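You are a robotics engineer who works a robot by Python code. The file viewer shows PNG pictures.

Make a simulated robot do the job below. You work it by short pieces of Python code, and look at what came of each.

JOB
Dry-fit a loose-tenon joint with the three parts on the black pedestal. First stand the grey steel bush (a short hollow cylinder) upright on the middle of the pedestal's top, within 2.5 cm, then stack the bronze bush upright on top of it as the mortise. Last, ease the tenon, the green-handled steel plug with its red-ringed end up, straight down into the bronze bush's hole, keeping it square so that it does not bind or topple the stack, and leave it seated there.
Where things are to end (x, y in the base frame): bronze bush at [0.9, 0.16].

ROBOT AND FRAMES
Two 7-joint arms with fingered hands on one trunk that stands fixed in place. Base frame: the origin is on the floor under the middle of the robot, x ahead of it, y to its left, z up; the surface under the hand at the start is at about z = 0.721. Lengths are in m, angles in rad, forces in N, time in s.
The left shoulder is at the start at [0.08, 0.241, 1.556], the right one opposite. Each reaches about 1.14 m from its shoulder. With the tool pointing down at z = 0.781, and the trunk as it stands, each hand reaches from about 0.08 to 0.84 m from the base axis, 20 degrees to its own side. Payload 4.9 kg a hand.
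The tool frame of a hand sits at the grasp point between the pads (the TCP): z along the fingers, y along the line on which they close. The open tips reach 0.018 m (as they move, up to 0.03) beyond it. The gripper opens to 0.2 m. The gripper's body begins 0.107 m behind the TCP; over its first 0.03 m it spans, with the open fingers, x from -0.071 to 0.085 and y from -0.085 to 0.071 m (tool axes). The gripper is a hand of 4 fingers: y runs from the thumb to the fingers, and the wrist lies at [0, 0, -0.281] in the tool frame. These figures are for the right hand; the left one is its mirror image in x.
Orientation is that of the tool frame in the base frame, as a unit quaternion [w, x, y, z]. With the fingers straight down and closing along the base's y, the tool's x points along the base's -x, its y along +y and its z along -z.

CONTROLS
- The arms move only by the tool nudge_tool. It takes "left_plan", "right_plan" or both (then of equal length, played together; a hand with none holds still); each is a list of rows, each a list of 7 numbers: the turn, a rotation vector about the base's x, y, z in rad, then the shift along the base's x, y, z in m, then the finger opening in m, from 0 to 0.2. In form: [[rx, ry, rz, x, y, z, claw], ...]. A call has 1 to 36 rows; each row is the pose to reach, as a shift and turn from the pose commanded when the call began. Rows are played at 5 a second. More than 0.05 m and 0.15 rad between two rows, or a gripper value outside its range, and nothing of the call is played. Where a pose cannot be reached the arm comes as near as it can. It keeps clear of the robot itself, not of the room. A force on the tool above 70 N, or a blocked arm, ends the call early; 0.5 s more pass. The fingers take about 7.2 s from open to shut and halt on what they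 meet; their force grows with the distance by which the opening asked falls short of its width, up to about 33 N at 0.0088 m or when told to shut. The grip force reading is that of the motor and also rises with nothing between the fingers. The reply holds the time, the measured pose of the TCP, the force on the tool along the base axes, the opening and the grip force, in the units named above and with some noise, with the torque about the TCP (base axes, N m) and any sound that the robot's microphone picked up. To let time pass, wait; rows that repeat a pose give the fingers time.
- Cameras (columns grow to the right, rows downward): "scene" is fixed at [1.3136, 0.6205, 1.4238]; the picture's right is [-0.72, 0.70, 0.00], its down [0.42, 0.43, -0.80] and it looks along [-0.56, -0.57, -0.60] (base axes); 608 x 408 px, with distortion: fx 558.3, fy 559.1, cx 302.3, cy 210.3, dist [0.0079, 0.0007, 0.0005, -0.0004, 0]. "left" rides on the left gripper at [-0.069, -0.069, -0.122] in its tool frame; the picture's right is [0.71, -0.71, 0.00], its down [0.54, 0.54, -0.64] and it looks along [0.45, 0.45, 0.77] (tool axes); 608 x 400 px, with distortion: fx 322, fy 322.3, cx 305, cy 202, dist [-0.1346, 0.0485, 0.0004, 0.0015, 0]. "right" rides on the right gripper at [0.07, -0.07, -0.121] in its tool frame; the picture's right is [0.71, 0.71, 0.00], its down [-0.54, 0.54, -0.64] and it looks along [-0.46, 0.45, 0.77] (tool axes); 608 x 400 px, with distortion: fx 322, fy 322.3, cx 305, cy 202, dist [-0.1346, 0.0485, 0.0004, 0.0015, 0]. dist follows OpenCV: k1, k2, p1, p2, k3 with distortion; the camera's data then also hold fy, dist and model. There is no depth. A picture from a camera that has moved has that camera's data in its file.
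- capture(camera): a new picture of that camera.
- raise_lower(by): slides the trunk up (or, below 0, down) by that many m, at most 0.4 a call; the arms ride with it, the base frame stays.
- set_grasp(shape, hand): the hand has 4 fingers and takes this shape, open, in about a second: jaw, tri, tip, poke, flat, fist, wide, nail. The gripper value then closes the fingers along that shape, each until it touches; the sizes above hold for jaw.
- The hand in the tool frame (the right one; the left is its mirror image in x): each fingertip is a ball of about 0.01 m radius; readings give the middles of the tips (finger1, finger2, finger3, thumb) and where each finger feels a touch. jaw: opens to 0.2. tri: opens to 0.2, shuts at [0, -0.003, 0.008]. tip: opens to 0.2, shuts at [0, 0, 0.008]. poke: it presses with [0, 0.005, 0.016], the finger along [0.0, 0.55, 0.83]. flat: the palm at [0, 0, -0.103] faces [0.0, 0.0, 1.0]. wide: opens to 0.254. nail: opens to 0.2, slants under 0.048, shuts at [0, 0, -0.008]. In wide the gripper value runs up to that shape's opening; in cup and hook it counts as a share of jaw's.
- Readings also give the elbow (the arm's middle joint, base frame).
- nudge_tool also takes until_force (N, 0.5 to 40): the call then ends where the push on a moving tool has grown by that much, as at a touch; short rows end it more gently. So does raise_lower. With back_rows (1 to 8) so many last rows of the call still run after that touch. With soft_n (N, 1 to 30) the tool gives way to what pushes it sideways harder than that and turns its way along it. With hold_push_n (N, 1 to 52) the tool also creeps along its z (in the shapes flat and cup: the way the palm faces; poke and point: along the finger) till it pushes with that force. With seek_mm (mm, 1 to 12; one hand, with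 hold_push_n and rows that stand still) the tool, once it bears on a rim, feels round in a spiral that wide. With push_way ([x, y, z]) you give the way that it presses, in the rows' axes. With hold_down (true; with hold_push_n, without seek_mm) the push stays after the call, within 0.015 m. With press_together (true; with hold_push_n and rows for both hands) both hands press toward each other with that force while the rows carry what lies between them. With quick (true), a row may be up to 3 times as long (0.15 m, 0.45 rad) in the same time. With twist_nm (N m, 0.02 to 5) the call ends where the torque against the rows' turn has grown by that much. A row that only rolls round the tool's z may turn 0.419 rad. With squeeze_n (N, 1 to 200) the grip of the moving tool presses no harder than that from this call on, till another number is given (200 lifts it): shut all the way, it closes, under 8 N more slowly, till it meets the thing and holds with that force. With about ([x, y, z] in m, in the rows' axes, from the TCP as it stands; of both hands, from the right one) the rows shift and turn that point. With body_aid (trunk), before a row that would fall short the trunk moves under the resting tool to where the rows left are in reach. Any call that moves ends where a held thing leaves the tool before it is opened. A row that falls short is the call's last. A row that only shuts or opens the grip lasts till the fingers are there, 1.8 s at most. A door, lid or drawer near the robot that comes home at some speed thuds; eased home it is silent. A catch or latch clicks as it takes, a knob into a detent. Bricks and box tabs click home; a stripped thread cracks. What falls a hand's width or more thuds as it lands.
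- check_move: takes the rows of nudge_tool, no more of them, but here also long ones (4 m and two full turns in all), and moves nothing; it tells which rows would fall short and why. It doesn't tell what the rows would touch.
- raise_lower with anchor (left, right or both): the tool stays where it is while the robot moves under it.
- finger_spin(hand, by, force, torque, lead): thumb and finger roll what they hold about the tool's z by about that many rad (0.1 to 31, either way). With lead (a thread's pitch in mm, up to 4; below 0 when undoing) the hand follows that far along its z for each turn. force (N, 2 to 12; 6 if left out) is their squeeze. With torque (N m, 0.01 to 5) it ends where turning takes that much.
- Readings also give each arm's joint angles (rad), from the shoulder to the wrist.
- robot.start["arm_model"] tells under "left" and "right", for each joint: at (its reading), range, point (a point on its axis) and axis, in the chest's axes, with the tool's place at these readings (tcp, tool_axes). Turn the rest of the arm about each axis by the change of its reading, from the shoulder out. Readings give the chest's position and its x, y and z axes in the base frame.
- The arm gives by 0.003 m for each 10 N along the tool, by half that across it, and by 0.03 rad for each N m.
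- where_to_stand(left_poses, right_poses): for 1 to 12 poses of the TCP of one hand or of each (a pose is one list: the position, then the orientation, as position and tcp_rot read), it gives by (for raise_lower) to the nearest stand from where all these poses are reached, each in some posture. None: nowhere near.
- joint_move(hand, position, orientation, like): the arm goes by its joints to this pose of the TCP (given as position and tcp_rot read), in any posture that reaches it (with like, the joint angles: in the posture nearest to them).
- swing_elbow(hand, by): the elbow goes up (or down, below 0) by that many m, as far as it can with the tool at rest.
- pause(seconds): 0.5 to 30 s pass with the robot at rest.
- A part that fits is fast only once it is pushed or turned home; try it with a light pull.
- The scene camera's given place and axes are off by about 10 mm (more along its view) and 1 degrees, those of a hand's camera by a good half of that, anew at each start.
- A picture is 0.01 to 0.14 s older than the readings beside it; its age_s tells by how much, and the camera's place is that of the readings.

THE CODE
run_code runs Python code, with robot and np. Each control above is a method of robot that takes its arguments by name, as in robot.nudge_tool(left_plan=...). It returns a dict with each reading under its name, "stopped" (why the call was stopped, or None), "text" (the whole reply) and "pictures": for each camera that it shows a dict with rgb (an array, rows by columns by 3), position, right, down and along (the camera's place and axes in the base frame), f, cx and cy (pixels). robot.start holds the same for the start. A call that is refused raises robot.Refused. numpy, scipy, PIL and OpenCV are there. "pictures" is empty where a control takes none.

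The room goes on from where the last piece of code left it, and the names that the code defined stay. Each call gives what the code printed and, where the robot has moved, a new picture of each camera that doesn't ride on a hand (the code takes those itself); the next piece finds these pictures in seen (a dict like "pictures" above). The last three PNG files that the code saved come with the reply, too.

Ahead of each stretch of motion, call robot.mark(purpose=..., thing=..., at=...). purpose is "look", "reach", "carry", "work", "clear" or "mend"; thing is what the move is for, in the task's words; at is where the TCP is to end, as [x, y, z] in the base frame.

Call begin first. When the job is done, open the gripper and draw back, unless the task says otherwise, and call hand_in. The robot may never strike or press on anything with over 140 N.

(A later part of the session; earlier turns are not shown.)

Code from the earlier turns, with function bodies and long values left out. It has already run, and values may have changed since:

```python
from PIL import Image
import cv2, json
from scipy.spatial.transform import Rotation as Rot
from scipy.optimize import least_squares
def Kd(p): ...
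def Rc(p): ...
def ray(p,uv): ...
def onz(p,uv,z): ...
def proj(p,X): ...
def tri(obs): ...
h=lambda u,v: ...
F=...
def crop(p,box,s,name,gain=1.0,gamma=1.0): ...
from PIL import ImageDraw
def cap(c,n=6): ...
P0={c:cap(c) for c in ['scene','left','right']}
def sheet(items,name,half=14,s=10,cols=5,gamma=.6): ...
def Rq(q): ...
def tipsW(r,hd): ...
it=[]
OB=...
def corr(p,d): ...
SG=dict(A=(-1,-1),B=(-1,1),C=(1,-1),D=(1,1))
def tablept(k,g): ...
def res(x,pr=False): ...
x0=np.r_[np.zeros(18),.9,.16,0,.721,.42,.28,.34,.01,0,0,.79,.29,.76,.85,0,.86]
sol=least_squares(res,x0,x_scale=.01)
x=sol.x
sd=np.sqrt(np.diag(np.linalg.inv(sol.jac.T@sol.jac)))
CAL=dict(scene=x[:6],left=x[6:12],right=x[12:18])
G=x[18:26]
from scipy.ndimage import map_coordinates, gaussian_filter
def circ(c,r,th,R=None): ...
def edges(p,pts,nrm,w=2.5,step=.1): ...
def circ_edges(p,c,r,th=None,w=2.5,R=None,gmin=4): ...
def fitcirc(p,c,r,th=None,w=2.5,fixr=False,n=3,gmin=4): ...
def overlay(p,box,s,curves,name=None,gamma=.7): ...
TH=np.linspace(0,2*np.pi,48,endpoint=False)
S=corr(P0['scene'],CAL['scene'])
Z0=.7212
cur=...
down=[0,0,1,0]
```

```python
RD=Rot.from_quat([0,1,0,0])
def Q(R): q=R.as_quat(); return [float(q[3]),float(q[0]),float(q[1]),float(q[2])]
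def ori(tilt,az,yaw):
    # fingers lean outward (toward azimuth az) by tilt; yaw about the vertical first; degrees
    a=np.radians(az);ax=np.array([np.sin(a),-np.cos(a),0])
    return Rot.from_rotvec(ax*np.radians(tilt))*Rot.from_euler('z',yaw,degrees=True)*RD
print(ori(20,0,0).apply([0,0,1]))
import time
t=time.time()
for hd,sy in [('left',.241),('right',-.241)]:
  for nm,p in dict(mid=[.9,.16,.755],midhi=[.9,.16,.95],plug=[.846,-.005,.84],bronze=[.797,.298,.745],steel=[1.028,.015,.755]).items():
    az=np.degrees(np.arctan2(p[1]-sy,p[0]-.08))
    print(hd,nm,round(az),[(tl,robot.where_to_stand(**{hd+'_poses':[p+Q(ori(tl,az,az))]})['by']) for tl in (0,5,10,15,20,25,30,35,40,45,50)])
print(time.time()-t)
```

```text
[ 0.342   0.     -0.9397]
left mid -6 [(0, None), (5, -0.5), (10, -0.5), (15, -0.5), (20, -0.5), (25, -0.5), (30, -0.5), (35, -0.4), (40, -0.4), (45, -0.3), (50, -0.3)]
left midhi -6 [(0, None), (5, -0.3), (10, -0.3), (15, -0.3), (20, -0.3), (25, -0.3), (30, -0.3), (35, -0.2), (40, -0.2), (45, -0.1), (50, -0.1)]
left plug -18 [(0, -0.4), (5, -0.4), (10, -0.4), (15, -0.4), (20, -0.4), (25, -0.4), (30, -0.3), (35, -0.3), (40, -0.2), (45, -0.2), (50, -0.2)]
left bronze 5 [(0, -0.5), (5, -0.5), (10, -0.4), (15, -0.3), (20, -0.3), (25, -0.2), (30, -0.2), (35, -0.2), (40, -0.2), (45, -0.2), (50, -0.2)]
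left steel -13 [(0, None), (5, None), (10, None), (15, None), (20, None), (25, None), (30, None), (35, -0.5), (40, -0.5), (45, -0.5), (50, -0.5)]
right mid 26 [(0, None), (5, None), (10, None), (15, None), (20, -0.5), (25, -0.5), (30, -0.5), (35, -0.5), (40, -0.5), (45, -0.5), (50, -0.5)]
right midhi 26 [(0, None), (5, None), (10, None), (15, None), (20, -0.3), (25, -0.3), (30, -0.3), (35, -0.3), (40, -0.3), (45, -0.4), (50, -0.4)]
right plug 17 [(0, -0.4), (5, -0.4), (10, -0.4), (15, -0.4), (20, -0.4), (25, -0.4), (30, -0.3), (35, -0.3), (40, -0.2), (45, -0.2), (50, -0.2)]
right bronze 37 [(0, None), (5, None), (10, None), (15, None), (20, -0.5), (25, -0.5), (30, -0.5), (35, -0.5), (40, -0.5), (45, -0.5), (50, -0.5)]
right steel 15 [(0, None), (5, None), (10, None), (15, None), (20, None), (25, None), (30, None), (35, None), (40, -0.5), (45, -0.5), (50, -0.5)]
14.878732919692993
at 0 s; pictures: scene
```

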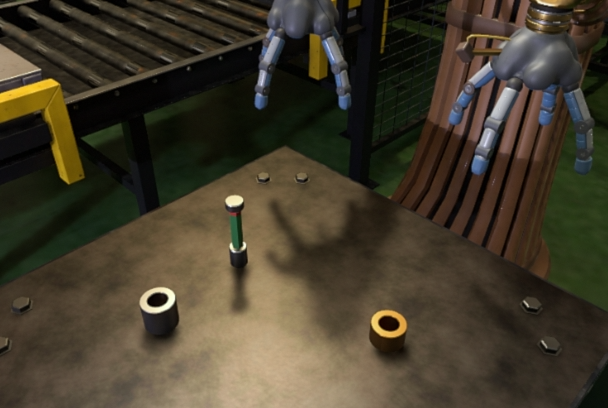

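```python
AM=robot.start['arm_model']
def fk(hd,q,all=False):
    m=AM[hd];R=Rot.identity();t=np.zeros(3);pts=[]
    for i in range(7):
        p=np.array(m['point'][i]);a=np.array(m['axis'][i]);a=a/np.linalg.norm(a)
        pts.append(R.apply(p)+t)
        Ri=Rot.from_rotvec(a*(q[i]-m['at'][i]));ti=p-Ri.apply(p)
        t=R.apply(ti)+t;R=R*Ri
    T=R.apply(m['tcp'])+t;RT=R*Rot.from_matrix(np.array(m['tool_axes']).T)
    return (T,RT,np.array(pts)) if all else (T,RT)
for e in [.035,.2,.3,.4,.5,.6,.7,.8,1,1.2]:
    q=list(AM['left']['at']);q[3]=e;T,R,pts=fk('left',q,True);print(e,np.linalg.norm(pts[5]-pts[1]))
L0=np.array(robot.start['left_position'])
for d in [.80,.82,.83,.84,.85,.86,.87]:
    tgt=np.array([.08+np.sqrt(d*d-.15**2-.08**2),.16,1.556-.15-.281])
    r=robot.check_move(left_plan=[[0,0,0,*(tgt-L0),.2]]);print(d,r['text'])
```

```text
0.035 0.8613841865148562
0.2 0.8640406209507178
0.3 0.8627940642482553
0.4 0.8593943838395722
0.5 0.8538501178781948
0.6 0.8461751919557086
0.7 0.8363888862285966
0.8 0.824515790067111
1 0.7946337729065928
1.2 0.7568295621021143
0.8 every row is in reach
left fingertips at the last pose, as now bent (base frame): [[0.971, 0.159, 1.119], [0.861, 0.269, 1.119], [0.751, 0.159, 1.118], [0.861, 0.049, 1.119]]
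0.82 every row is in reach
left fingertips at the last pose, as now bent (base frame): [[0.991, 0.159, 1.119], [0.881, 0.269, 1.119], [0.771, 0.159, 1.118], [0.881, 0.049, 1.119]]
0.83 every row is in reach
left fingertips at the last pose, as now bent (base frame): [[1.002, 0.159, 1.119], [0.892, 0.269, 1.119], [0.782, 0.159, 1.118], [0.892, 0.049, 1.119]]
0.84 every row is in reach
left fingertips at the last pose, as now bent (base frame): [[1.012, 0.159, 1.119], [0.902, 0.269, 1.119], [0.792, 0.159, 1.118], [0.902, 0.049, 1.119]]
0.85 every row is in reach
left fingertips at the last pose, as now bent (base frame): [[1.022, 0.159, 1.119], [0.912, 0.269, 1.119], [0.802, 0.159, 1.118], [0.912, 0.049, 1.119]]
0.86 every row is in reach
left fingertips at the last pose, as now bent (base frame): [[1.032, 0.159, 1.119], [0.922, 0.269, 1.119], [0.812, 0.159, 1.118], [0.922, 0.049, 1.119]]
0.87 left hand would fall short: row 1 (row 1: the arm is stretched; short by 0.006 m and 0.0 rad; the last pose is in reach with the trunk moved by -0.05 m; with body_aid the robot looks for a place from which the rows are in reach)
left fingertips at the last pose, as now bent (base frame): [[1.042, 0.159, 1.119], [0.932, 0.269, 1.119], [0.822, 0.159, 1.118], [0.932, 0.049, 1.119]]
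at 0 s; pictures: scene
```

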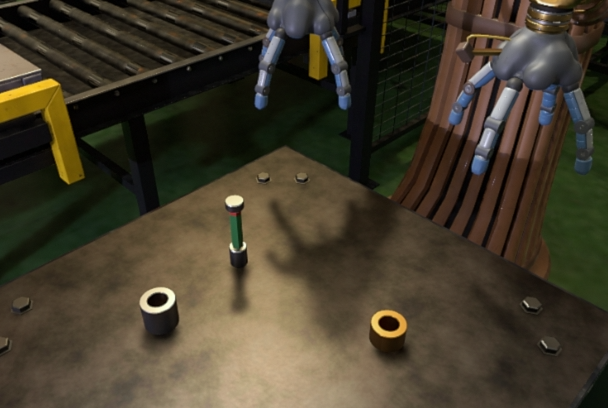

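```python
for nm,uv,z in [('post base',(362,184),0),('fence far',(440,130),0),('conv leg',(150,215),0),('yellow',(72,182),.5),('yellow2',(318,78),.5),('conv edge',(70,100),.75),('conv edge',(260,38),.75)]:
    print(nm,onz(S,uv,z))
Lc=corr(P0['left'],CAL['left'])
print([onz(Lc,uv,z) for uv in [(200,262),(410,370)] for z in (0,.5,.75)])
steel=fitcirc(S,onz(S,(157.2,299.3),Z0+.05),.028)[0];print(steel)
RS=ori(27,-20,25)
rv=(RS*RD.inv()).as_rotvec();print(rv)
R0=np.array(robot.start['right_position'])
dl=np.array([.93,.07,.96])-L0
for dr_,rr in [((0,0,0),(0,0,0)),((0,-.15,0),(0,0,0)),((.10,-.18,0),(0,-.35,0))]:
    r=robot.check_move(left_plan=[[*rv,*dl,.09],[*rv,*(dl+[0,0,.2]),.09],[*rv,*(dl+[0,0,.4]),.09],[*rv,*(np.array([1.02,.018,1.25])-L0),.09],[*rv,*(np.array([1.02,.018,1.167])-L0),.09]],
       right_plan=[[*rr,*dr_,.2],[*rr,*(np.array(dr_)+[0,0,.2]),.2]]+[[*rr,*(np.array(dr_)+[0,0,.4]),.2]]*3)
    print(dr_,r['text'],[k for k in r])
```

```text
post base [-0.3677 -0.654   0.    ]
fence far [-1.0451 -0.6872  0.    ]
conv leg [ 0.4354 -1.132   0.    ]
yellow [ 0.8166 -0.8117  0.5   ]
yellow2 [-0.231  -0.8131  0.5   ]
conv edge [ 0.7674 -0.7928  0.75  ]
conv edge [ 0.0906 -0.7859  0.75  ]
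[array([0.0312, 1.5681, 0.    ]), array([0.2813, 0.9493, 0.5   ]), array([0.4064, 0.6398, 0.75  ]), array([-2.0522,  1.603 ,  0.    ]), array([-0.8342,  0.968 ,  0.5   ]), array([-0.2251,  0.6504,  0.75  ])]
[1.0277 0.015  0.7712]
[-0.2552 -0.4006  0.4282]
(0, 0, 0) every row is in reach
left fingertips at the last pose, as now bent (base frame): [[1.114, 0.066, 1.197], [0.984, 0.113, 1.126], [0.931, -0.033, 1.126], [1.061, -0.081, 1.197]]
right fingertips at the last pose, as now bent (base frame): [[0.467, -0.109, 1.347], [0.576, 0.0, 1.347], [0.685, -0.109, 1.347], [0.576, -0.219, 1.347]] ['stopped', 'text', 'every row is in reach', 'left fingertips at the last pose, as now bent (base frame)', 'right fingertips at the last pose, as now bent (base frame)', 'pictures']
(0, -0.15, 0) every row is in reach
left fingertips at the last pose, as now bent (base frame): [[1.114, 0.066, 1.197], [0.984, 0.113, 1.126], [0.931, -0.033, 1.126], [1.061, -0.081, 1.197]]
right fingertips at the last pose, as now bent (base frame): [[0.467, -0.259, 1.347], [0.576, -0.15, 1.347], [0.685, -0.259, 1.347], [0.576, -0.369, 1.347]] ['stopped', 'text', 'every row is in reach', 'left fingertips at the last pose, as now bent (base frame)', 'right fingertips at the last pose, as now bent (base frame)', 'pictures']
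(0.1, -0.18, 0) every row is in reach
left fingertips at the last pose, as now bent (base frame): [[1.114, 0.066, 1.197], [0.984, 0.113, 1.126], [0.931, -0.033, 1.126], [1.061, -0.081, 1.197]]
right fingertips at the last pose, as now bent (base frame): [[0.576, -0.289, 1.31], [0.679, -0.18, 1.347], [0.781, -0.289, 1.384], [0.679, -0.399, 1.347]] ['stopped', 'text', 'every row is in reach', 'left fingertips at the last pose, as now bent (base frame)', 'right fingertips at the last pose, as now bent (base frame)', 'pictures']
at 0 s; pictures: scene
```

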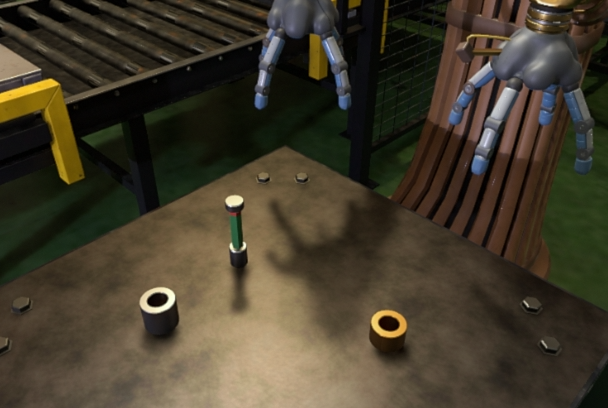

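```python
CMD={'left':dict(p=L0.copy(),R=RD,w=.2),'right':dict(p=R0.copy(),R=RD,w=.2)}
LOG=[]
def show(r,hd='left'):
    LOG.append({k:v for k,v in r.items() if k!='pictures'})
    other='right' if hd=='left' else 'left' if hd=='right' else '#'
    print('stopped:',r['stopped']);print('\n'.join(l for l in r['text'].split('\n') if not l.startswith(other)));print()
def ease(n):
    s=np.arange(1,n+1)/n;return .5-.5*np.cos(np.pi*s)
def bez(P_,s):
    P_=[np.array(p,float) for p in P_]
    while len(P_)>1: P_=[(1-s)*a+s*b for a,b in zip(P_[:-1],P_[1:])]
    return P_[0]
def plan(hd,p,R=None,w=None,n=10,via=(),lin=False,rspan=(0,1),wspan=(0,1)):
    c=CMD[hd];R=c['R'] if R is None else R;w=c['w'] if w is None else w
    rv=(R*c['R'].inv()).as_rotvec();rows=[]
    u=np.linspace(0,1,400);C=np.array([bez([c['p'],*via,p],s) for s in u]);d=np.r_[0,np.cumsum(np.linalg.norm(np.diff(C,axis=0),axis=1))]
    for i,s in enumerate(np.arange(1,n+1)/n if lin else ease(n)):
        X=np.array([np.interp(s*d[-1],d,C[:,k]) for k in range(3)])
        a=np.clip((s-rspan[0])/(rspan[1]-rspan[0]),0,1);b=np.clip(((i+1)/n-wspan[0])/(wspan[1]-wspan[0]),0,1)
        rows.append([float(v) for v in (*(rv*a),*(X-c['p']),c['w']+(w-c['w'])*b)])
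    return rows
def play(left=None,right=None,**kw):
    a={k+'_plan':v for k,v in dict(left=left,right=right).items() if v}
    r=robot.nudge_tool(**a,**kw)
    for hd,rows in dict(left=left,right=right).items():
        if not rows: continue
        c=CMD[hd];e=rows[-1]
        if r['stopped']: c.update(p=np.array(r[hd+'_position']),R=Rq(r[hd+'_tcp_rot']),w=e[6])
        else: c.update(p=c['p']+e[3:6],R=Rot.from_rotvec(e[:3])*c['R'],w=e[6])
    show(r,'both' if left and right else 'left' if left else 'right');return r
pl=plan('left',[.95,.06,.96],RS,.10,n=20);pr=plan('right',R0+[.10,-.15,0],ori(20,20,0),n=20)
ck=robot.check_move(left_plan=pl,right_plan=pr);print(ck['text'])
if 'every row is in reach' in ck['text']:
    robot.mark(purpose='reach',thing='grey steel bush',at=[1.02,.018,.767])
    r=play(pl,pr)
    if not r['stopped']:
        r=robot.raise_lower(by=-.4,anchor='both');show(r,'both')
    P1={c:cap(c) for c in ['scene','left','right']};P1['r']=r
    for c in ['left','right']: crop(P1[c],(0,0,608,400),2,c+'1.png',gamma=.7)
```

```text
every row is in reach
left fingertips at the last pose, as now bent (base frame): [[1.044, 0.108, 0.99], [0.914, 0.155, 0.919], [0.861, 0.009, 0.919], [0.991, -0.039, 0.99]]
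right fingertips at the last pose, as now bent (base frame): [[0.575, -0.256, 0.912], [0.676, -0.15, 0.96], [0.782, -0.26, 0.982], [0.681, -0.367, 0.934]]
stopped: None
t: 5.2
left_position: [0.9483, 0.0607, 0.9623]
left_tcp_rot: [0.196, -0.21, 0.95, -0.125]
left_contact_force: [-0.3, -0.5, 0.1]
left_moment: [-0.02, 0.03, -0.02]
left_width: 0.1003
left_grip_force: 0.0
left_shape: jaw
left_fingertips: [[-0.0588, 0.0, 0.0074], [-0.0001, 0.0594, 0.0075], [0.06, -0.0003, 0.0077], [0.0006, -0.0601, 0.0078]]
left_joint angles: [-0.201, 0.782, 0.047, 0.763, 0.059, -1.079, 2.147]
left_elbow: [0.4194, 0.1741, 1.267]
right_position: [0.677, -0.2606, 0.9552]
right_tcp_rot: [0.161, -0.002, 0.985, 0.059]
right_contact_force: [-0.1, -0.7, 0.1]
right_moment: [0.0, 0.02, 0.01]
right_width: 0.1997
right_grip_force: 0.1
right_shape: jaw
right_fingertips: [[0.1083, 0.0006, 0.0076], [-0.0004, 0.1089, 0.0075], [-0.1092, -0.0001, 0.0073], [-0.0007, -0.11, 0.0075]]
right_joint angles: [0.084, 0.138, 0.017, 1.785, 0.145, -1.609, -1.646]
right_elbow: [0.1824, -0.252, 1.1168]
left joints allow a turn about the tool's z of: [5.585, -1.047]
right joints allow a turn about the tool's z of: [4.712, -1.396]
trunk travel left (down, up): [-0.573, 0.267]
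chest position: [0.006, -0.0005, 1.5564]
chest axes: [[1.0, 0.0, -0.0045], [0.0, 1.0, 0.0005], [0.0045, -0.0005, 1.0]]

stopped: None
t: 8.3
left_position: [0.9482, 0.0591, 0.9619]
left_tcp_rot: [0.197, -0.208, 0.95, -0.125]
left_contact_force: [0.5, 0.3, 0.3]
left_moment: [0.03, 0.01, 0.01]
left_width: 0.1001
left_grip_force: 0.0
left_shape: jaw
left_fingertips: [[-0.0603, -0.0003, 0.0082], [-0.0001, 0.0594, 0.0075], [0.06, -0.0003, 0.0077], [0.0006, -0.0601, 0.0078]]
left_joint angles: [-0.19, 0.812, 0.017, 1.103, 0.066, -1.445, 2.187]
left_elbow: [0.4275, 0.1748, 1.1171]
right_position: [0.6771, -0.2608, 0.9553]
right_tcp_rot: [0.162, 0.0, 0.985, 0.059]
right_contact_force: [0.5, -0.2, -0.2]
right_moment: [0.01, -0.01, 0.0]
right_width: 0.1997
right_grip_force: 0.1
right_shape: jaw
right_fingertips: [[0.1083, 0.0006, 0.0076], [-0.0004, 0.1089, 0.0075], [-0.1092, -0.0001, 0.0073], [-0.0007, -0.11, 0.0075]]
right_joint angles: [0.08, 0.29, 0.023, 2.011, 0.155, -1.977, -1.592]
right_elbow: [0.2453, -0.254, 0.9783]
right hand out of reach, approached as far as the arm can: row 1
trunk travel left (down, up): [-0.412, 0.428]
chest position: [0.007, -0.0008, 1.3955]
chest axes: [[1.0, 0.0, -0.0049], [0.0, 1.0, 0.0006], [0.0049, -0.0006, 1.0]]
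at 8 s; pictures: scene, left1.png, right1.png
```

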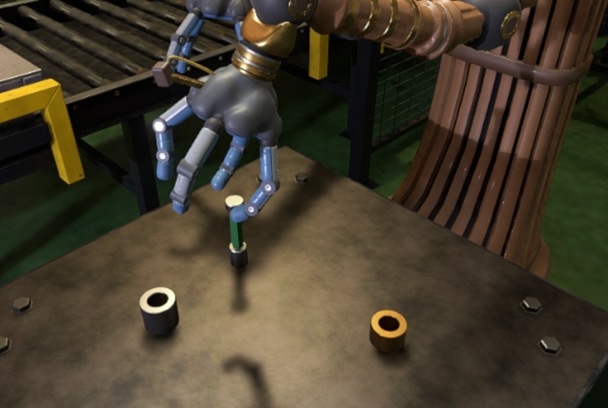

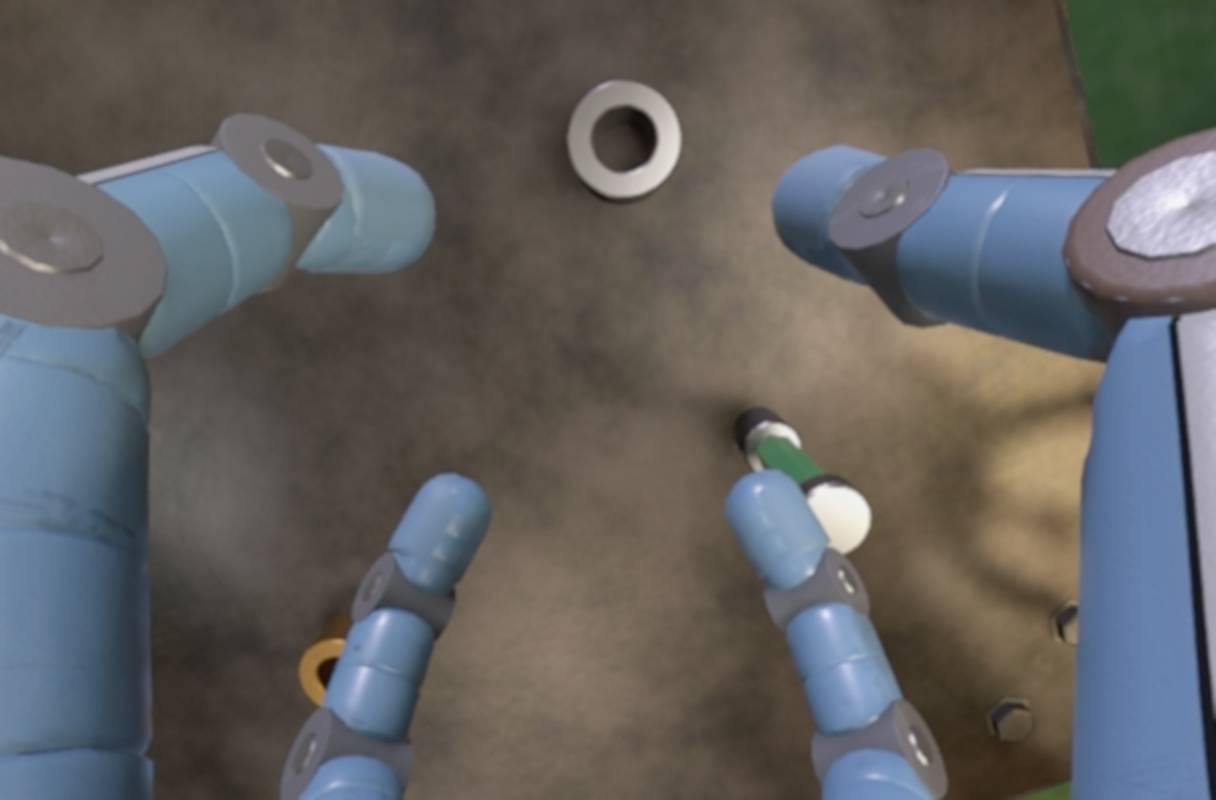

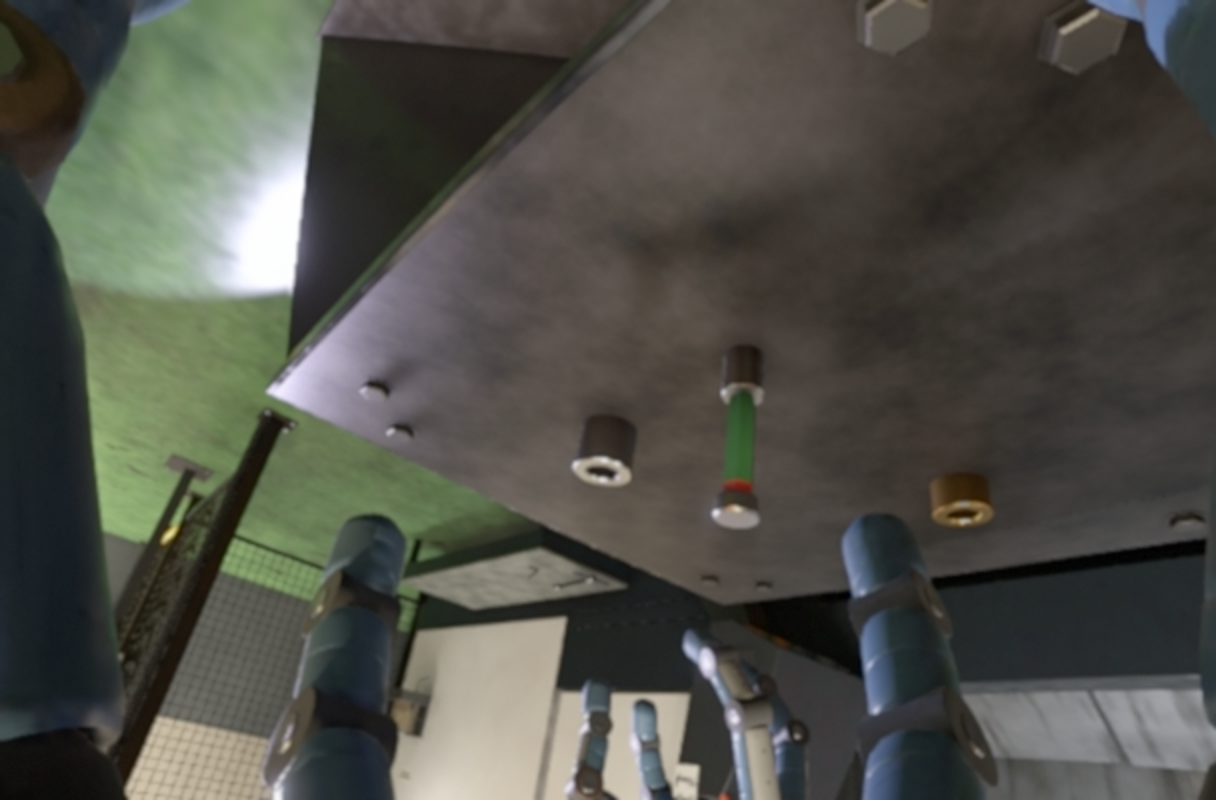

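```python
def chest(r): return np.array(r['chest position']),Rot.from_matrix(np.array(r['chest axes']).T)
def ik(hd,q0,p,R,cp,cR=Rot.identity(),elz=None):
    q=np.array(q0,float)
    def err(q):
        T,RT,pts=fk(hd,q,True)
        e=np.r_[cR.apply(T)+cp-p,(cR*RT*R.inv()).as_rotvec()*.3]
        return e if elz is None else np.r_[e,(cR.apply(pts[3])+cp)[2]-elz]
    for i in range(25):
        e=err(q)
        if np.linalg.norm(e)<1e-5: break
        J=np.array([(err(q+d*1e-5)-e)/1e-5 for d in np.eye(7)]).T
        q-=J.T@np.linalg.solve(J@J.T+1e-4*np.eye(len(e)),e)
    return q,np.linalg.norm(err(q)),cR.apply(fk(hd,q,True)[2][3])+cp
r=P1['r'];cp,cR=chest(r);pR=np.array(r['right_position']);RR=Rq(r['right_tcp_rot'])
for up in [.12,.18,.22]:
    q=r['right_joint angles']
    for s in np.linspace(0,1,12)[1:]: q,e,el=ik('right',q,pR,RR,cp,cR,r['right_elbow'][2]+up*s*s)
    print(up,q,el)
    for s in np.linspace(0,1,8)[1:]: q,e,el=ik('right',q,pR,RR,cp-[0,0,.29*s],cR)
    print('  ',q,el)
for i in range(4):
    p=robot.capture(camera='left')['pictures']['left'];print(p['position'],p['along'])
L1=corr(P1['left'],CAL['left']);R1=corr(P1['right'],CAL['right'])
print(tri([(S,(157.2,299.3)),(L1,h(624,139)),(R1,h(602,471))]))
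print(tri([(S,(233.8,200.7)),(L1,h(835,518)),(R1,h(735,517))]))
for rr in (.028,.016): print(fitcirc(L1,onz(L1,h(624,139),.7712),rr,w=3))
```

```text
0.12 [-0.9156  0.8349  1.4556  1.9936 -0.5664 -1.8049 -2.3784] [ 0.3183 -0.0018  1.0983]
   [-0.6616  1.1824  0.9591  2.0434 -1.0039 -2.2182 -2.5044] [ 0.4366 -0.0093  0.9574]
0.18 [-0.926   1.0153  1.5934  1.9936 -0.7057 -1.6897 -2.5366] [0.3431 0.0362 1.1583]
   [-0.7548  1.3318  1.1086  2.0434 -1.1598 -2.0538 -2.6079] [0.4273 0.0313 1.0168]
0.22 [-0.9184  1.1247  1.6694  1.9936 -0.78   -1.6102 -2.6234] [0.3586 0.0519 1.1983]
   [-0.8012  1.4343  1.195   2.0434 -1.2442 -1.9415 -2.6555] [0.4197 0.0505 1.059 ]
[0.979  0.0497 1.1129] [-0.2099  0.0793 -0.9746]
[0.979  0.0497 1.1129] [-0.2099  0.0793 -0.9746]
[0.979  0.0497 1.1129] [-0.2099  0.0793 -0.9746]
[0.979  0.0497 1.1129] [-0.2099  0.0793 -0.9746]
(array([1.0289, 0.0203, 0.7757]), [array([0.6592, 0.2264]), array([ 0.2282, -0.0589]), array([-0.4664,  0.1595])])
(array([ 0.8496, -0.0006,  0.8649]), [array([-0.2379, -0.0143]), array([-0.7258,  1.6481]), array([-0.7276, -0.3532])])
(array([1.0297, 0.0203, 0.7712]), np.float64(0.027798901158662112), np.float64(0.00010159526763333683), 72)
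(array([1.0298, 0.0202, 0.7712]), np.float64(0.016396423579289433), np.float64(0.00010174491238340751), 72)
at 8 s; pictures: none, as the robot has not moved
```

```python
tp,tR=np.array([.81,-.35,.97]),ori(52,0,0)
q=r['right_joint angles'];rvv=(tR*RR.inv()).as_rotvec()
for s in np.linspace(0,1,10)[1:]: q,e,el=ik('right',q,pR+(tp-pR)*s,Rot.from_rotvec(rvv*s)*RR,cp,cR)
print(q,el)
for s in np.linspace(0,1,8)[1:]: q,e,el=ik('right',q,tp,tR,cp-[0,0,.28*s],cR)
print(q,el)
CMD['left']['p']=np.array([.95,.06,.96])
pr=plan('right',tp,tR,n=9)
ck=robot.check_move(right_plan=pr);print(ck['text'])
if abs(q[5])<1.92 and el[2]>.8 and 'every row is in reach' in ck['text']:
    robot.mark(purpose='reach',thing='grey steel bush',at=[1.025,.02,.76])
    r=play(right=pr)
    if not r['stopped']:
        r=robot.raise_lower(by=-.28,anchor='both');show(r,'both')
    P2={c:cap(c) for c in ['scene','left','right']};P2['r']=r
    for c in ['left','right']: crop(P2[c],(0,0,608,400),2,c+'1.png',gamma=.7)
```

```text
[ 0.1522  0.2299  0.0663  1.8762  0.1715 -1.2142 -1.7785] [ 0.2215 -0.2663  0.9689]
[ 0.1611  0.6594  0.0583  2.0488  0.1443 -1.81   -1.6939] [ 0.384  -0.2937  0.7864]
every row is in reach
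right fingertips at the last pose, as now bent (base frame): [[0.749, -0.351, 0.88], [0.816, -0.242, 0.966], [0.883, -0.351, 1.052], [0.816, -0.461, 0.966]]
at 8 s; pictures: scene
```

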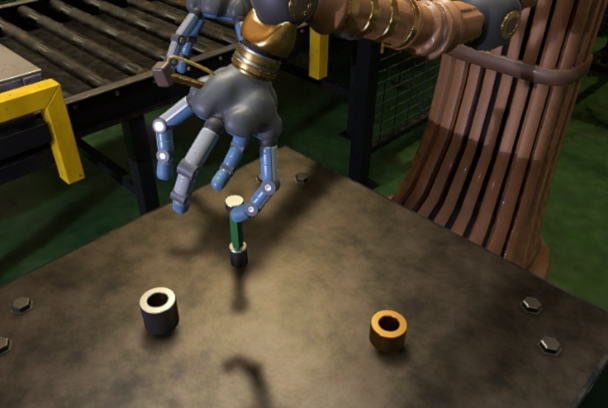

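```python
tp,tR=np.array([.82,-.40,1.10]),ori(60,-5,-5)
q=r['right_joint angles'];rvv=(tR*RR.inv()).as_rotvec()
for s in np.linspace(0,1,10)[1:]: q,e,el=ik('right',q,pR+(tp-pR)*s,Rot.from_rotvec(rvv*s)*RR,cp,cR)
print(q,el)
for s in np.linspace(0,1,8)[1:]: q,e,el=ik('right',q,tp,tR,cp-[0,0,.28*s],cR)
print(q,el,np.linalg.norm(el-[.49,-.256,.721]))
pr=plan('right',tp,tR,n=11)
ck=robot.check_move(right_plan=pr);print(ck['text'])
if abs(q[5])<1.92 and np.linalg.norm(el-[.49,-.256,.721])>.15 and 'every row is in reach' in ck['text']:
    robot.mark(purpose='reach',thing='grey steel bush',at=[1.025,.02,.76])
    r=play(right=pr)
    if not r['stopped']:
        r=robot.raise_lower(by=-.28,anchor='both');show(r,'both')
    P2={c:cap(c) for c in ['scene','left','right']};P2['r']=r
    for c in ['left','right']: crop(P2[c],(0,0,608,400),2,c+'1.png',gamma=.7)
```

```text
[ 0.1871  0.3378  0.0966  1.9953  0.1545 -1.2977 -1.7375] [ 0.2646 -0.2808  0.9866]
[ 0.2035  0.8596  0.0772  2.0184  0.1186 -1.838  -1.6748] [ 0.4394 -0.3193  0.8538] 0.15557536432587588
every row is in reach
right fingertips at the last pose, as now bent (base frame): [[0.772, -0.397, 1.002], [0.836, -0.293, 1.097], [0.881, -0.406, 1.191], [0.817, -0.511, 1.097]]
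stopped: None
t: 11.0
right_position: [0.8196, -0.4018, 1.1019]
right_tcp_rot: [0.498, 0.037, 0.866, -0.022]
right_contact_force: [-0.4, 0.1, 0.0]
right_moment: [-0.02, 0.01, -0.02]
right_width: 0.1997
right_grip_force: 0.1
right_shape: jaw
right_fingertips: [[0.1083, 0.0006, 0.0076], [-0.0004, 0.1089, 0.0075], [-0.1092, -0.0001, 0.0073], [-0.0007, -0.11, 0.0075]]
right_joint angles: [0.199, 0.337, 0.089, 2.009, 0.161, -1.312, -1.738]
right_elbow: [0.2629, -0.281, 0.9849]
right joints allow a turn about the tool's z of: [6.283, -1.396]
trunk travel left (down, up): [-0.412, 0.428]
chest position: [0.0071, -0.0012, 1.3955]
chest axes: [[1.0, 0.0, -0.005], [0.0, 1.0, 0.0009], [0.005, -0.0009, 1.0]]

stopped: None
t: 15.7
left_position: [0.9482, 0.0597, 0.9619]
left_tcp_rot: [0.196, -0.209, 0.95, -0.125]
left_contact_force: [1.3, -0.8, -0.4]
left_moment: [0.02, -0.02, 0.0]
left_width: 0.1001
left_grip_force: 0.0
left_shape: jaw
left_fingertips: [[-0.0603, -0.0003, 0.0082], [-0.0001, 0.0594, 0.0075], [0.06, -0.0003, 0.0077], [0.0006, -0.0601, 0.0078]]
left_joint angles: [-0.192, 1.143, 0.019, 1.176, 0.061, -1.85, 2.215]
left_elbow: [0.4968, 0.1606, 0.9638]
right_position: [0.8198, -0.4021, 1.1023]
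right_tcp_rot: [0.498, 0.037, 0.866, -0.021]
right_contact_force: [-0.9, -0.6, 0.4]
right_moment: [-0.03, -0.02, 0.0]
right_width: 0.1997
right_grip_force: 0.1
right_shape: jaw
right_fingertips: [[0.1083, 0.0006, 0.0076], [-0.0004, 0.1089, 0.0075], [-0.1092, -0.0001, 0.0073], [-0.0007, -0.11, 0.0075]]
right_joint angles: [0.209, 0.869, 0.079, 2.025, 0.126, -1.854, -1.676]
right_elbow: [0.4412, -0.321, 0.8584]
trunk travel left (down, up): [-0.132, 0.708]
chest position: [0.0048, -0.0019, 1.1147]
chest axes: [[1.0, 0.0, -0.0058], [0.0, 1.0, 0.0011], [0.0058, -0.0011, 1.0]]
at 16 s; pictures: scene, left1.png, right1.png
```

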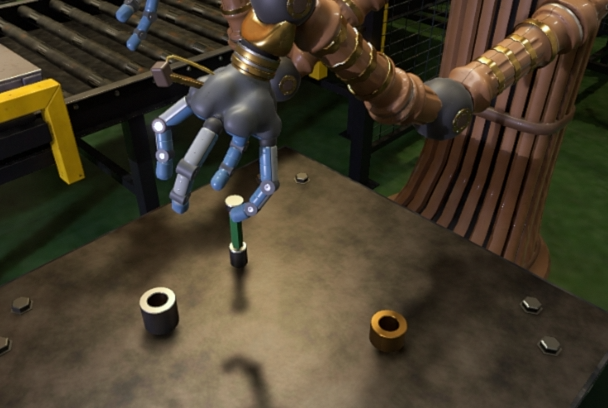

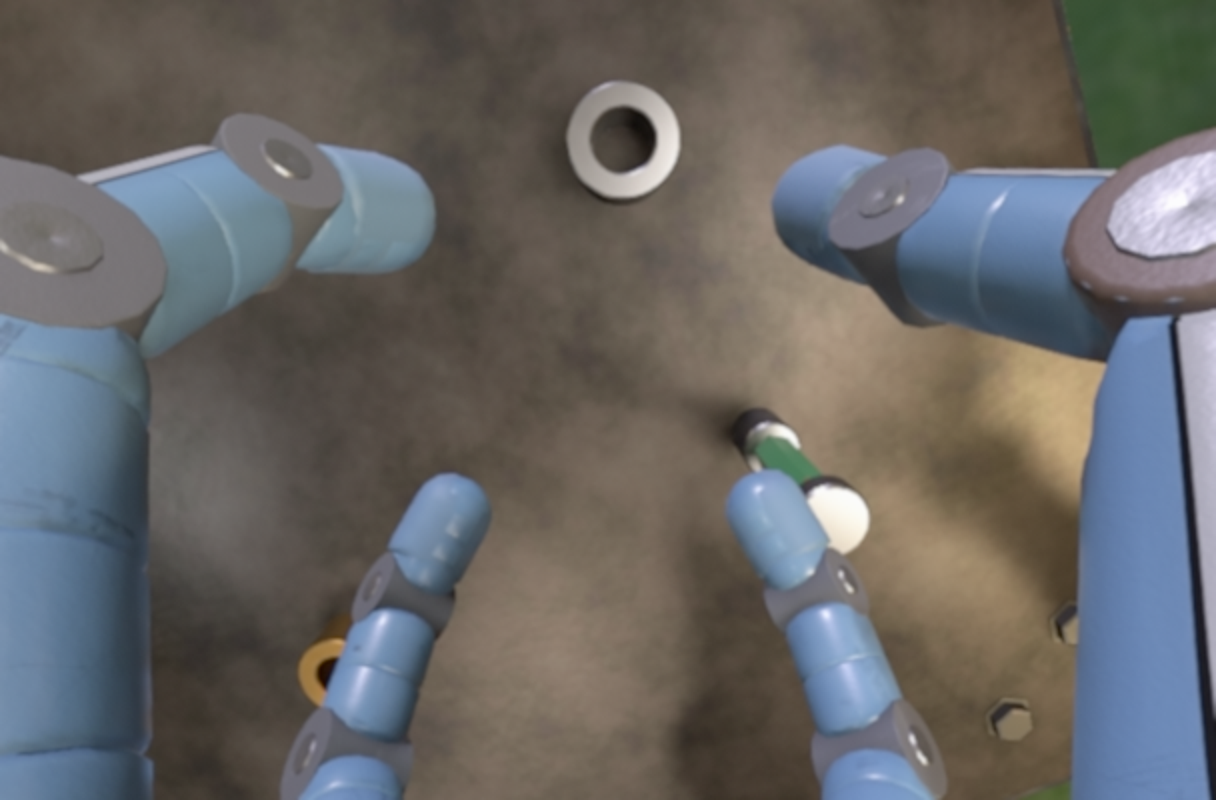

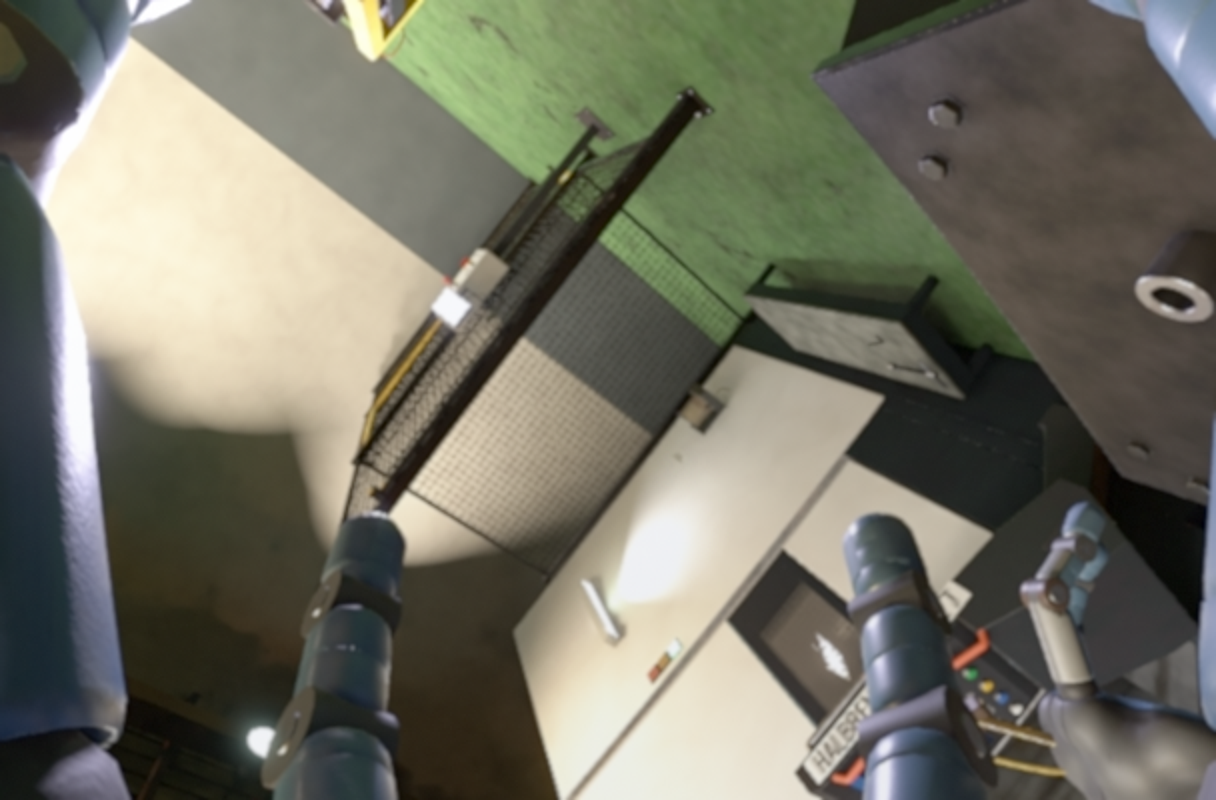

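```python
tz=RS.apply([0,0,1])
pg=np.array([1.029,.020,.82])-.008*tz
pl=plan('left',pg,RS,.084,n=10,via=[pg+[0,0,.07]])
ck=robot.check_move(left_plan=pl+[list(np.array(pl[-1])+[0,0,0,0.004,0,-.07,0])]);print(ck['text'])
if 'every row is in reach' in ck['text']:
    robot.mark(purpose='reach',thing='grey steel bush',at=[1.026,.021,.76])
    r=play(pl)
    P3={c:cap(c) for c in ['scene','left','right']};P3['r']=r
    for c in ['left','right']: crop(P3[c],(0,0,608,400),2,c+'1.png',gamma=.7)
```

```text
every row is in reach
left fingertips at the last pose, as now bent (base frame): [[1.082, 0.047, 0.771], [1.011, 0.072, 0.733], [0.982, -0.007, 0.733], [1.053, -0.033, 0.771]]
stopped: None
t: 18.0
left_position: [1.0232, 0.022, 0.8295]
left_tcp_rot: [0.196, -0.209, 0.95, -0.124]
left_contact_force: [0.5, -0.6, -0.2]
left_moment: [0.0, 0.0, 0.0]
left_width: 0.0842
left_grip_force: 0.1
left_shape: jaw
left_fingertips: [[-0.0522, 0.0002, 0.009], [0.0001, 0.0518, 0.0086], [0.0516, 0.0002, 0.0079], [-0.0003, -0.0525, 0.009]]
left_joint angles: [-0.22, 1.201, 0.03, 0.696, 0.038, -1.428, 2.211]
left_elbow: [0.5, 0.1464, 0.9932]
left joints allow a turn about the tool's z of: [5.411, -0.873]
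trunk travel left (down, up): [-0.132, 0.708]
chest position: [0.0049, -0.0021, 1.1147]
chest axes: [[1.0, 0.0, -0.0058], [0.0, 1.0, 0.0012], [0.0058, -0.0012, 1.0]]
at 18 s; pictures: scene, left1.png, right1.png
```

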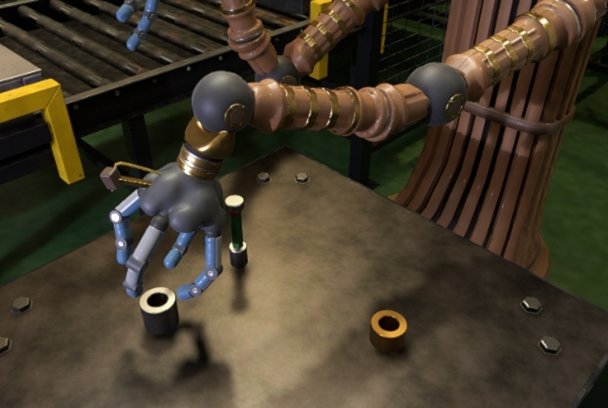

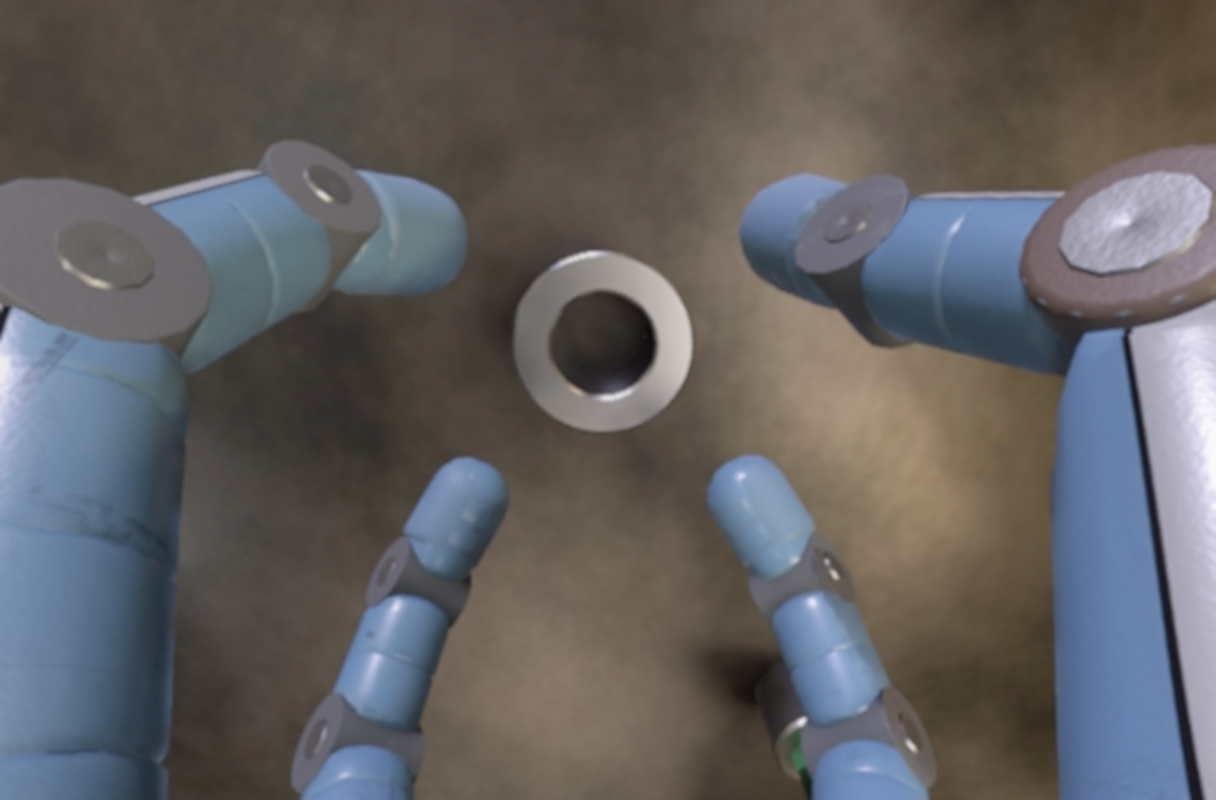

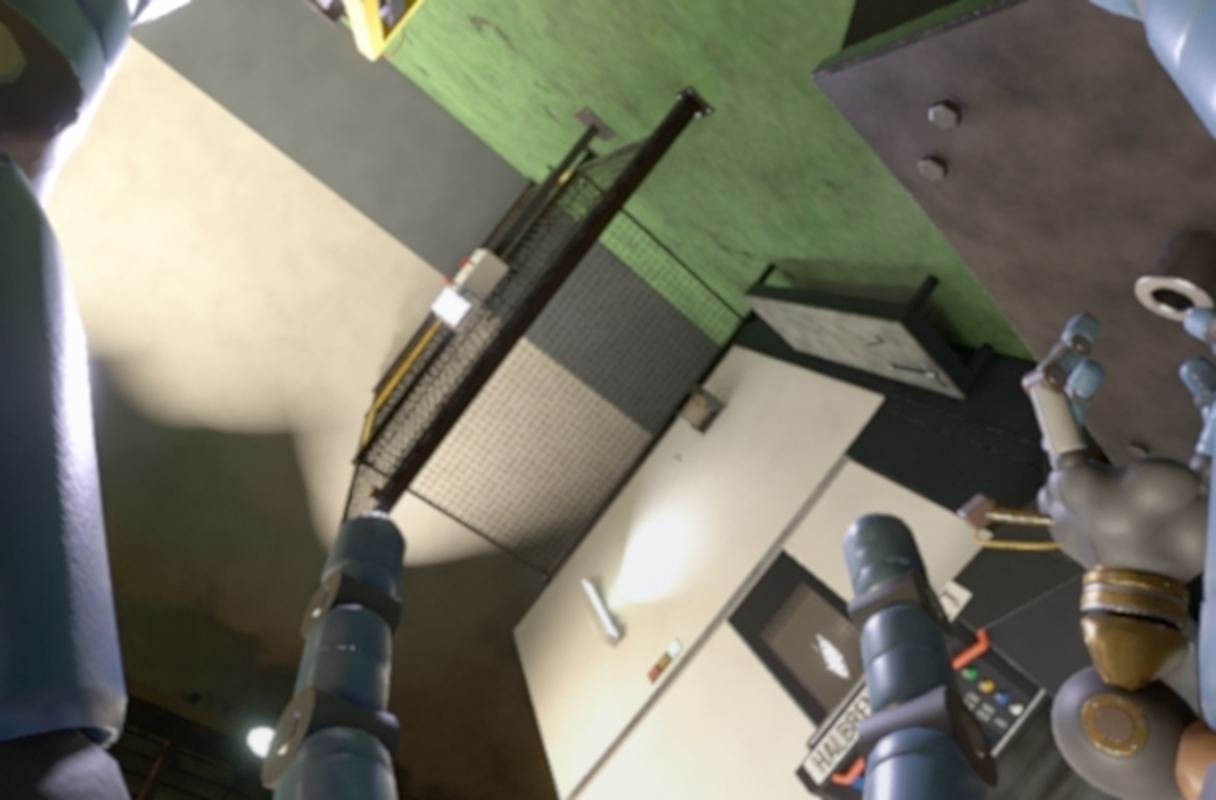

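```python
VIEWS={'s0':('scene',P0['scene']),'l0':('left',P0['left']),'r0':('right',P0['right']),'l1':('left',P1['left']),'r1':('right',P1['right']),'l2':('left',P2['left']),'r2':('right',P2['right']),'l3':('left',P3['left'])}
PTS={'s0':dict(OB['scene'],steel=(157.2,299.3)),'l0':OB['left'],'r0':OB['right'],
'r1':dict(steel=h(602,471),plug=h(735,517),bronze=h(962,513),C1=h(373,393),C2=h(398,433),A1=h(895,25),A2=h(1087,42),B1=h(1189,524),D1=h(709,581),D2=h(764,587)),
'r2':dict(steel=h(1174,298),C1=h(943,115),C2=h(931,169),D1=h(1137,451)),
'l1':dict(A1=h(1013,723),plug=h(835,519)),'l2':dict(A1=h(1012,723),plug=h(833,519)),'l3':{}}
CIRC=[]
for v in ['l1','l2','l3']:
    q=corr(VIEWS[v][1],CAL['left'])
    c,rr,m,n=fitcirc(q,[1.0297,.0203,.773],.028,w=5);print(v,c,rr,m,n)
    CIRC.append((v,'steel','ro',circ_edges(q,c,rr,w=2)))
OBJ=dict(steel=np.array([1.029,.02,.773]),bronze=np.array([.8,.3,.76]),plug=np.array([.849,0,.864]));RAD=dict(ro=.028)
EXTRA=[]
def BA(pr=False):
    global CAL,G,DV
    on=list(OBJ);rn=list(RAD);vn=[v for v in VIEWS if VIEWS[v][0]!='scene']
    def un(x):
        D=dict(scene=x[:6],left=x[6:12],right=x[12:18]);i=28
        O={k:x[i+3*j:i+3*j+3] for j,k in enumerate(on)};i+=3*len(on)
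        Rr=dict(zip(rn,x[i:i+len(rn)]));i+=len(rn)
        return D,x[18:26],x[26:28],O,Rr,{k:x[i+6*j:i+6*j+6] for j,k in enumerate(vn)}
    def f(x,pr=False):
        D,g,(dr,dz),O,Rr,dv=un(x);out=[]
        cam={v:corr(p,D[c]+dv.get(v,0)) for v,(c,p) in VIEWS.items()}
        for v in PTS:
            for k,uv in PTS[v].items():
                if k in O: W=O[k];s=.6
                elif k[0] in SG: W=tablept(k,g);s=.6 if len(k)==2 and not(v=='r0' and k[0]=='C') else 1.5
                else:
                    hd=k[:-1];t=np.array(robot.start[hd+'_fingertips'][int(k[-1])]);t[:2]*=1+dr/.11;t[2]+=dz
                    W=Rq(robot.start[hd+'_tcp_rot']).apply(t)+robot.start[hd+'_position'];s=1 if v=='s0' else 2
                e=proj(cam[v],W)[0]-uv;out+=list(e/s)
                if pr and abs(e).max()>1: print(v,k,e)
        for v,o,rk,e in CIRC:
            p=cam[v];K,d=Kd(p);n=cv2.undistortPointsIter(e[:,None,:].copy(),K,d,None,None,(3,30,1e-9))[:,0]
            V=np.c_[n,np.ones(len(n))]@Rc(p).T;t=(O[o][2]-p['position'][2])/V[:,2];W=p['position']+V*t[:,None]
            er=(np.hypot(*(W-O[o])[:,:2].T)-Rr[rk])/t*p['f'];out+=list(er/.8)
            if pr: print(v,o,rk,'mean %.2f sd %.2f'%(er.mean(),er.std()))
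        for c in D:
            k=1 if c=='scene' else .6;out+=list(D[c][:3]/(np.array([.008,.008,.015])*k))+list(D[c][3:]/(.014*k))
        for v in dv: out+=list(dv[v][:3]/.0004)+list(dv[v][3:]/.0012)
        out+=[(g[0]-.9)/.004,(g[1]-.16)/.004,g[2]/.01,(g[3]-.721)/.004,dr/.005,dz/.005]
        for ex in EXTRA: out+=list(np.atleast_1d(ex(O,Rr,g,cam)))
        return np.array(out)
    x0=np.r_[CAL['scene'],CAL['left'],CAL['right'],G,.002,-.002,np.concatenate([OBJ[k] for k in on]),[RAD[k] for k in rn],np.zeros(6*len(vn))]
    s=least_squares(f,x0,x_scale=.001,loss='soft_l1',f_scale=1.5,max_nfev=25);f(s.x,pr)
    CAL,G,tp_,O,Rr,DV=un(s.x);OBJ.update(O);RAD.update(Rr)
    sd=un(np.sqrt(np.diag(np.linalg.pinv(s.jac.T@s.jac))))
    print(CAL,'\nsd',sd[0]['left'],'\nG',G,sd[1][3],tp_);print(RAD)
    for k in O: print(k,O[k],sd[3][k])
BA(True)
def camv(v): return corr(VIEWS[v][1],CAL[VIEWS[v][0]]+DV.get(v,0))
def ball(p,c,r):
    d=np.array(c)-p['position'];d/=np.linalg.norm(d);return circ(c,r,TH,Rot.align_vectors([d],[[0,0,1]])[0])
q=camv('l3');overlay(q,(140,50,470,300),4,[ball(q,t,.01) for t in tipsW(P3['r'],'left')]+[circ(OBJ['steel'],RAD['ro'],TH),circ(OBJ['steel'],.016,TH)],'c1.png')
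q=camv('r1');overlay(q,(270,160,510,280),6,[circ([*OBJ[k][:2],z],rr,TH) for k,rr in dict(steel=.028,bronze=.028,plug=.016).items() for z in (OBJ[k][2],G[3])],'c2.png',gamma=.6)
```

```text
l1 [1.0295 0.0204 0.773 ] 0.02764927064011101 0.00010217259361073802 72
l2 [1.0276 0.0203 0.773 ] 0.02778920774055888 0.00010637744395092241 72
l3 [1.0294 0.0187 0.773 ] 0.027977303618683162 0.00024484186935241556 72
s0 A1 [ 1.0112 -0.1406]
s0 left1 [-1.5749  1.1918]
s0 left2 [-1.363   0.3436]
s0 plug [-3.2851 -2.4531]
s0 steel [0.0685 1.987 ]
l0 B2 [-1.1999 -6.8487]
l0 B [-12.9621   1.2112]
l0 left1 [ 1.68   -2.2707]
l0 left2 [-0.9484  8.0979]
r0 A1 [ 1.1167 -0.228 ]
r0 D [ 1.242  -2.1762]
r0 right1 [2.4407 0.4902]
r0 plug [-6.3677 -0.174 ]
r1 plug [-5.0633 -1.1565]
r1 A1 [ 1.6013 -0.1563]
r1 B1 [ 33.0315 -15.5143]
r2 steel [-2.8366  0.9515]
l1 A1 [  6.8776 -36.154 ]
l2 A1 [  6.083  -36.4844]
l2 plug [-1.2291  0.6715]
l1 steel ro mean -0.05 sd 0.28
l2 steel ro mean 0.05 sd 0.27
l3 steel ro mean -0.01 sd 0.53
{'scene': array([-0.0086,  0.0048,  0.0014,  0.    ,  0.0244,  0.0058]), 'left': array([-0.0182, -0.0014,  0.0058,  0.0163,  0.0717, -0.0517]), 'right': array([-0.0022,  0.0093,  0.0182, -0.0079, -0.0102,  0.0022])} 
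sd [0.0033 0.0022 0.0023 0.0057 0.0107 0.0104] 
G [ 0.9073  0.1628 -0.0005  0.7201  0.4169  0.2723  0.3315  0.0153] 0.0028416814272680126 [ 0.0029 -0.0016]
{'ro': np.float64(0.02827755920774267)}
steel [1.0361 0.0243 0.7737] [0.0018 0.0013 0.0023]
bronze [0.8017 0.3026 0.7582] [0.0013 0.0014 0.0022]
plug [ 0.8536 -0.007   0.8651] [0.0019 0.0015 0.0021]
at 18 s; pictures: c1.png, c2.png
```

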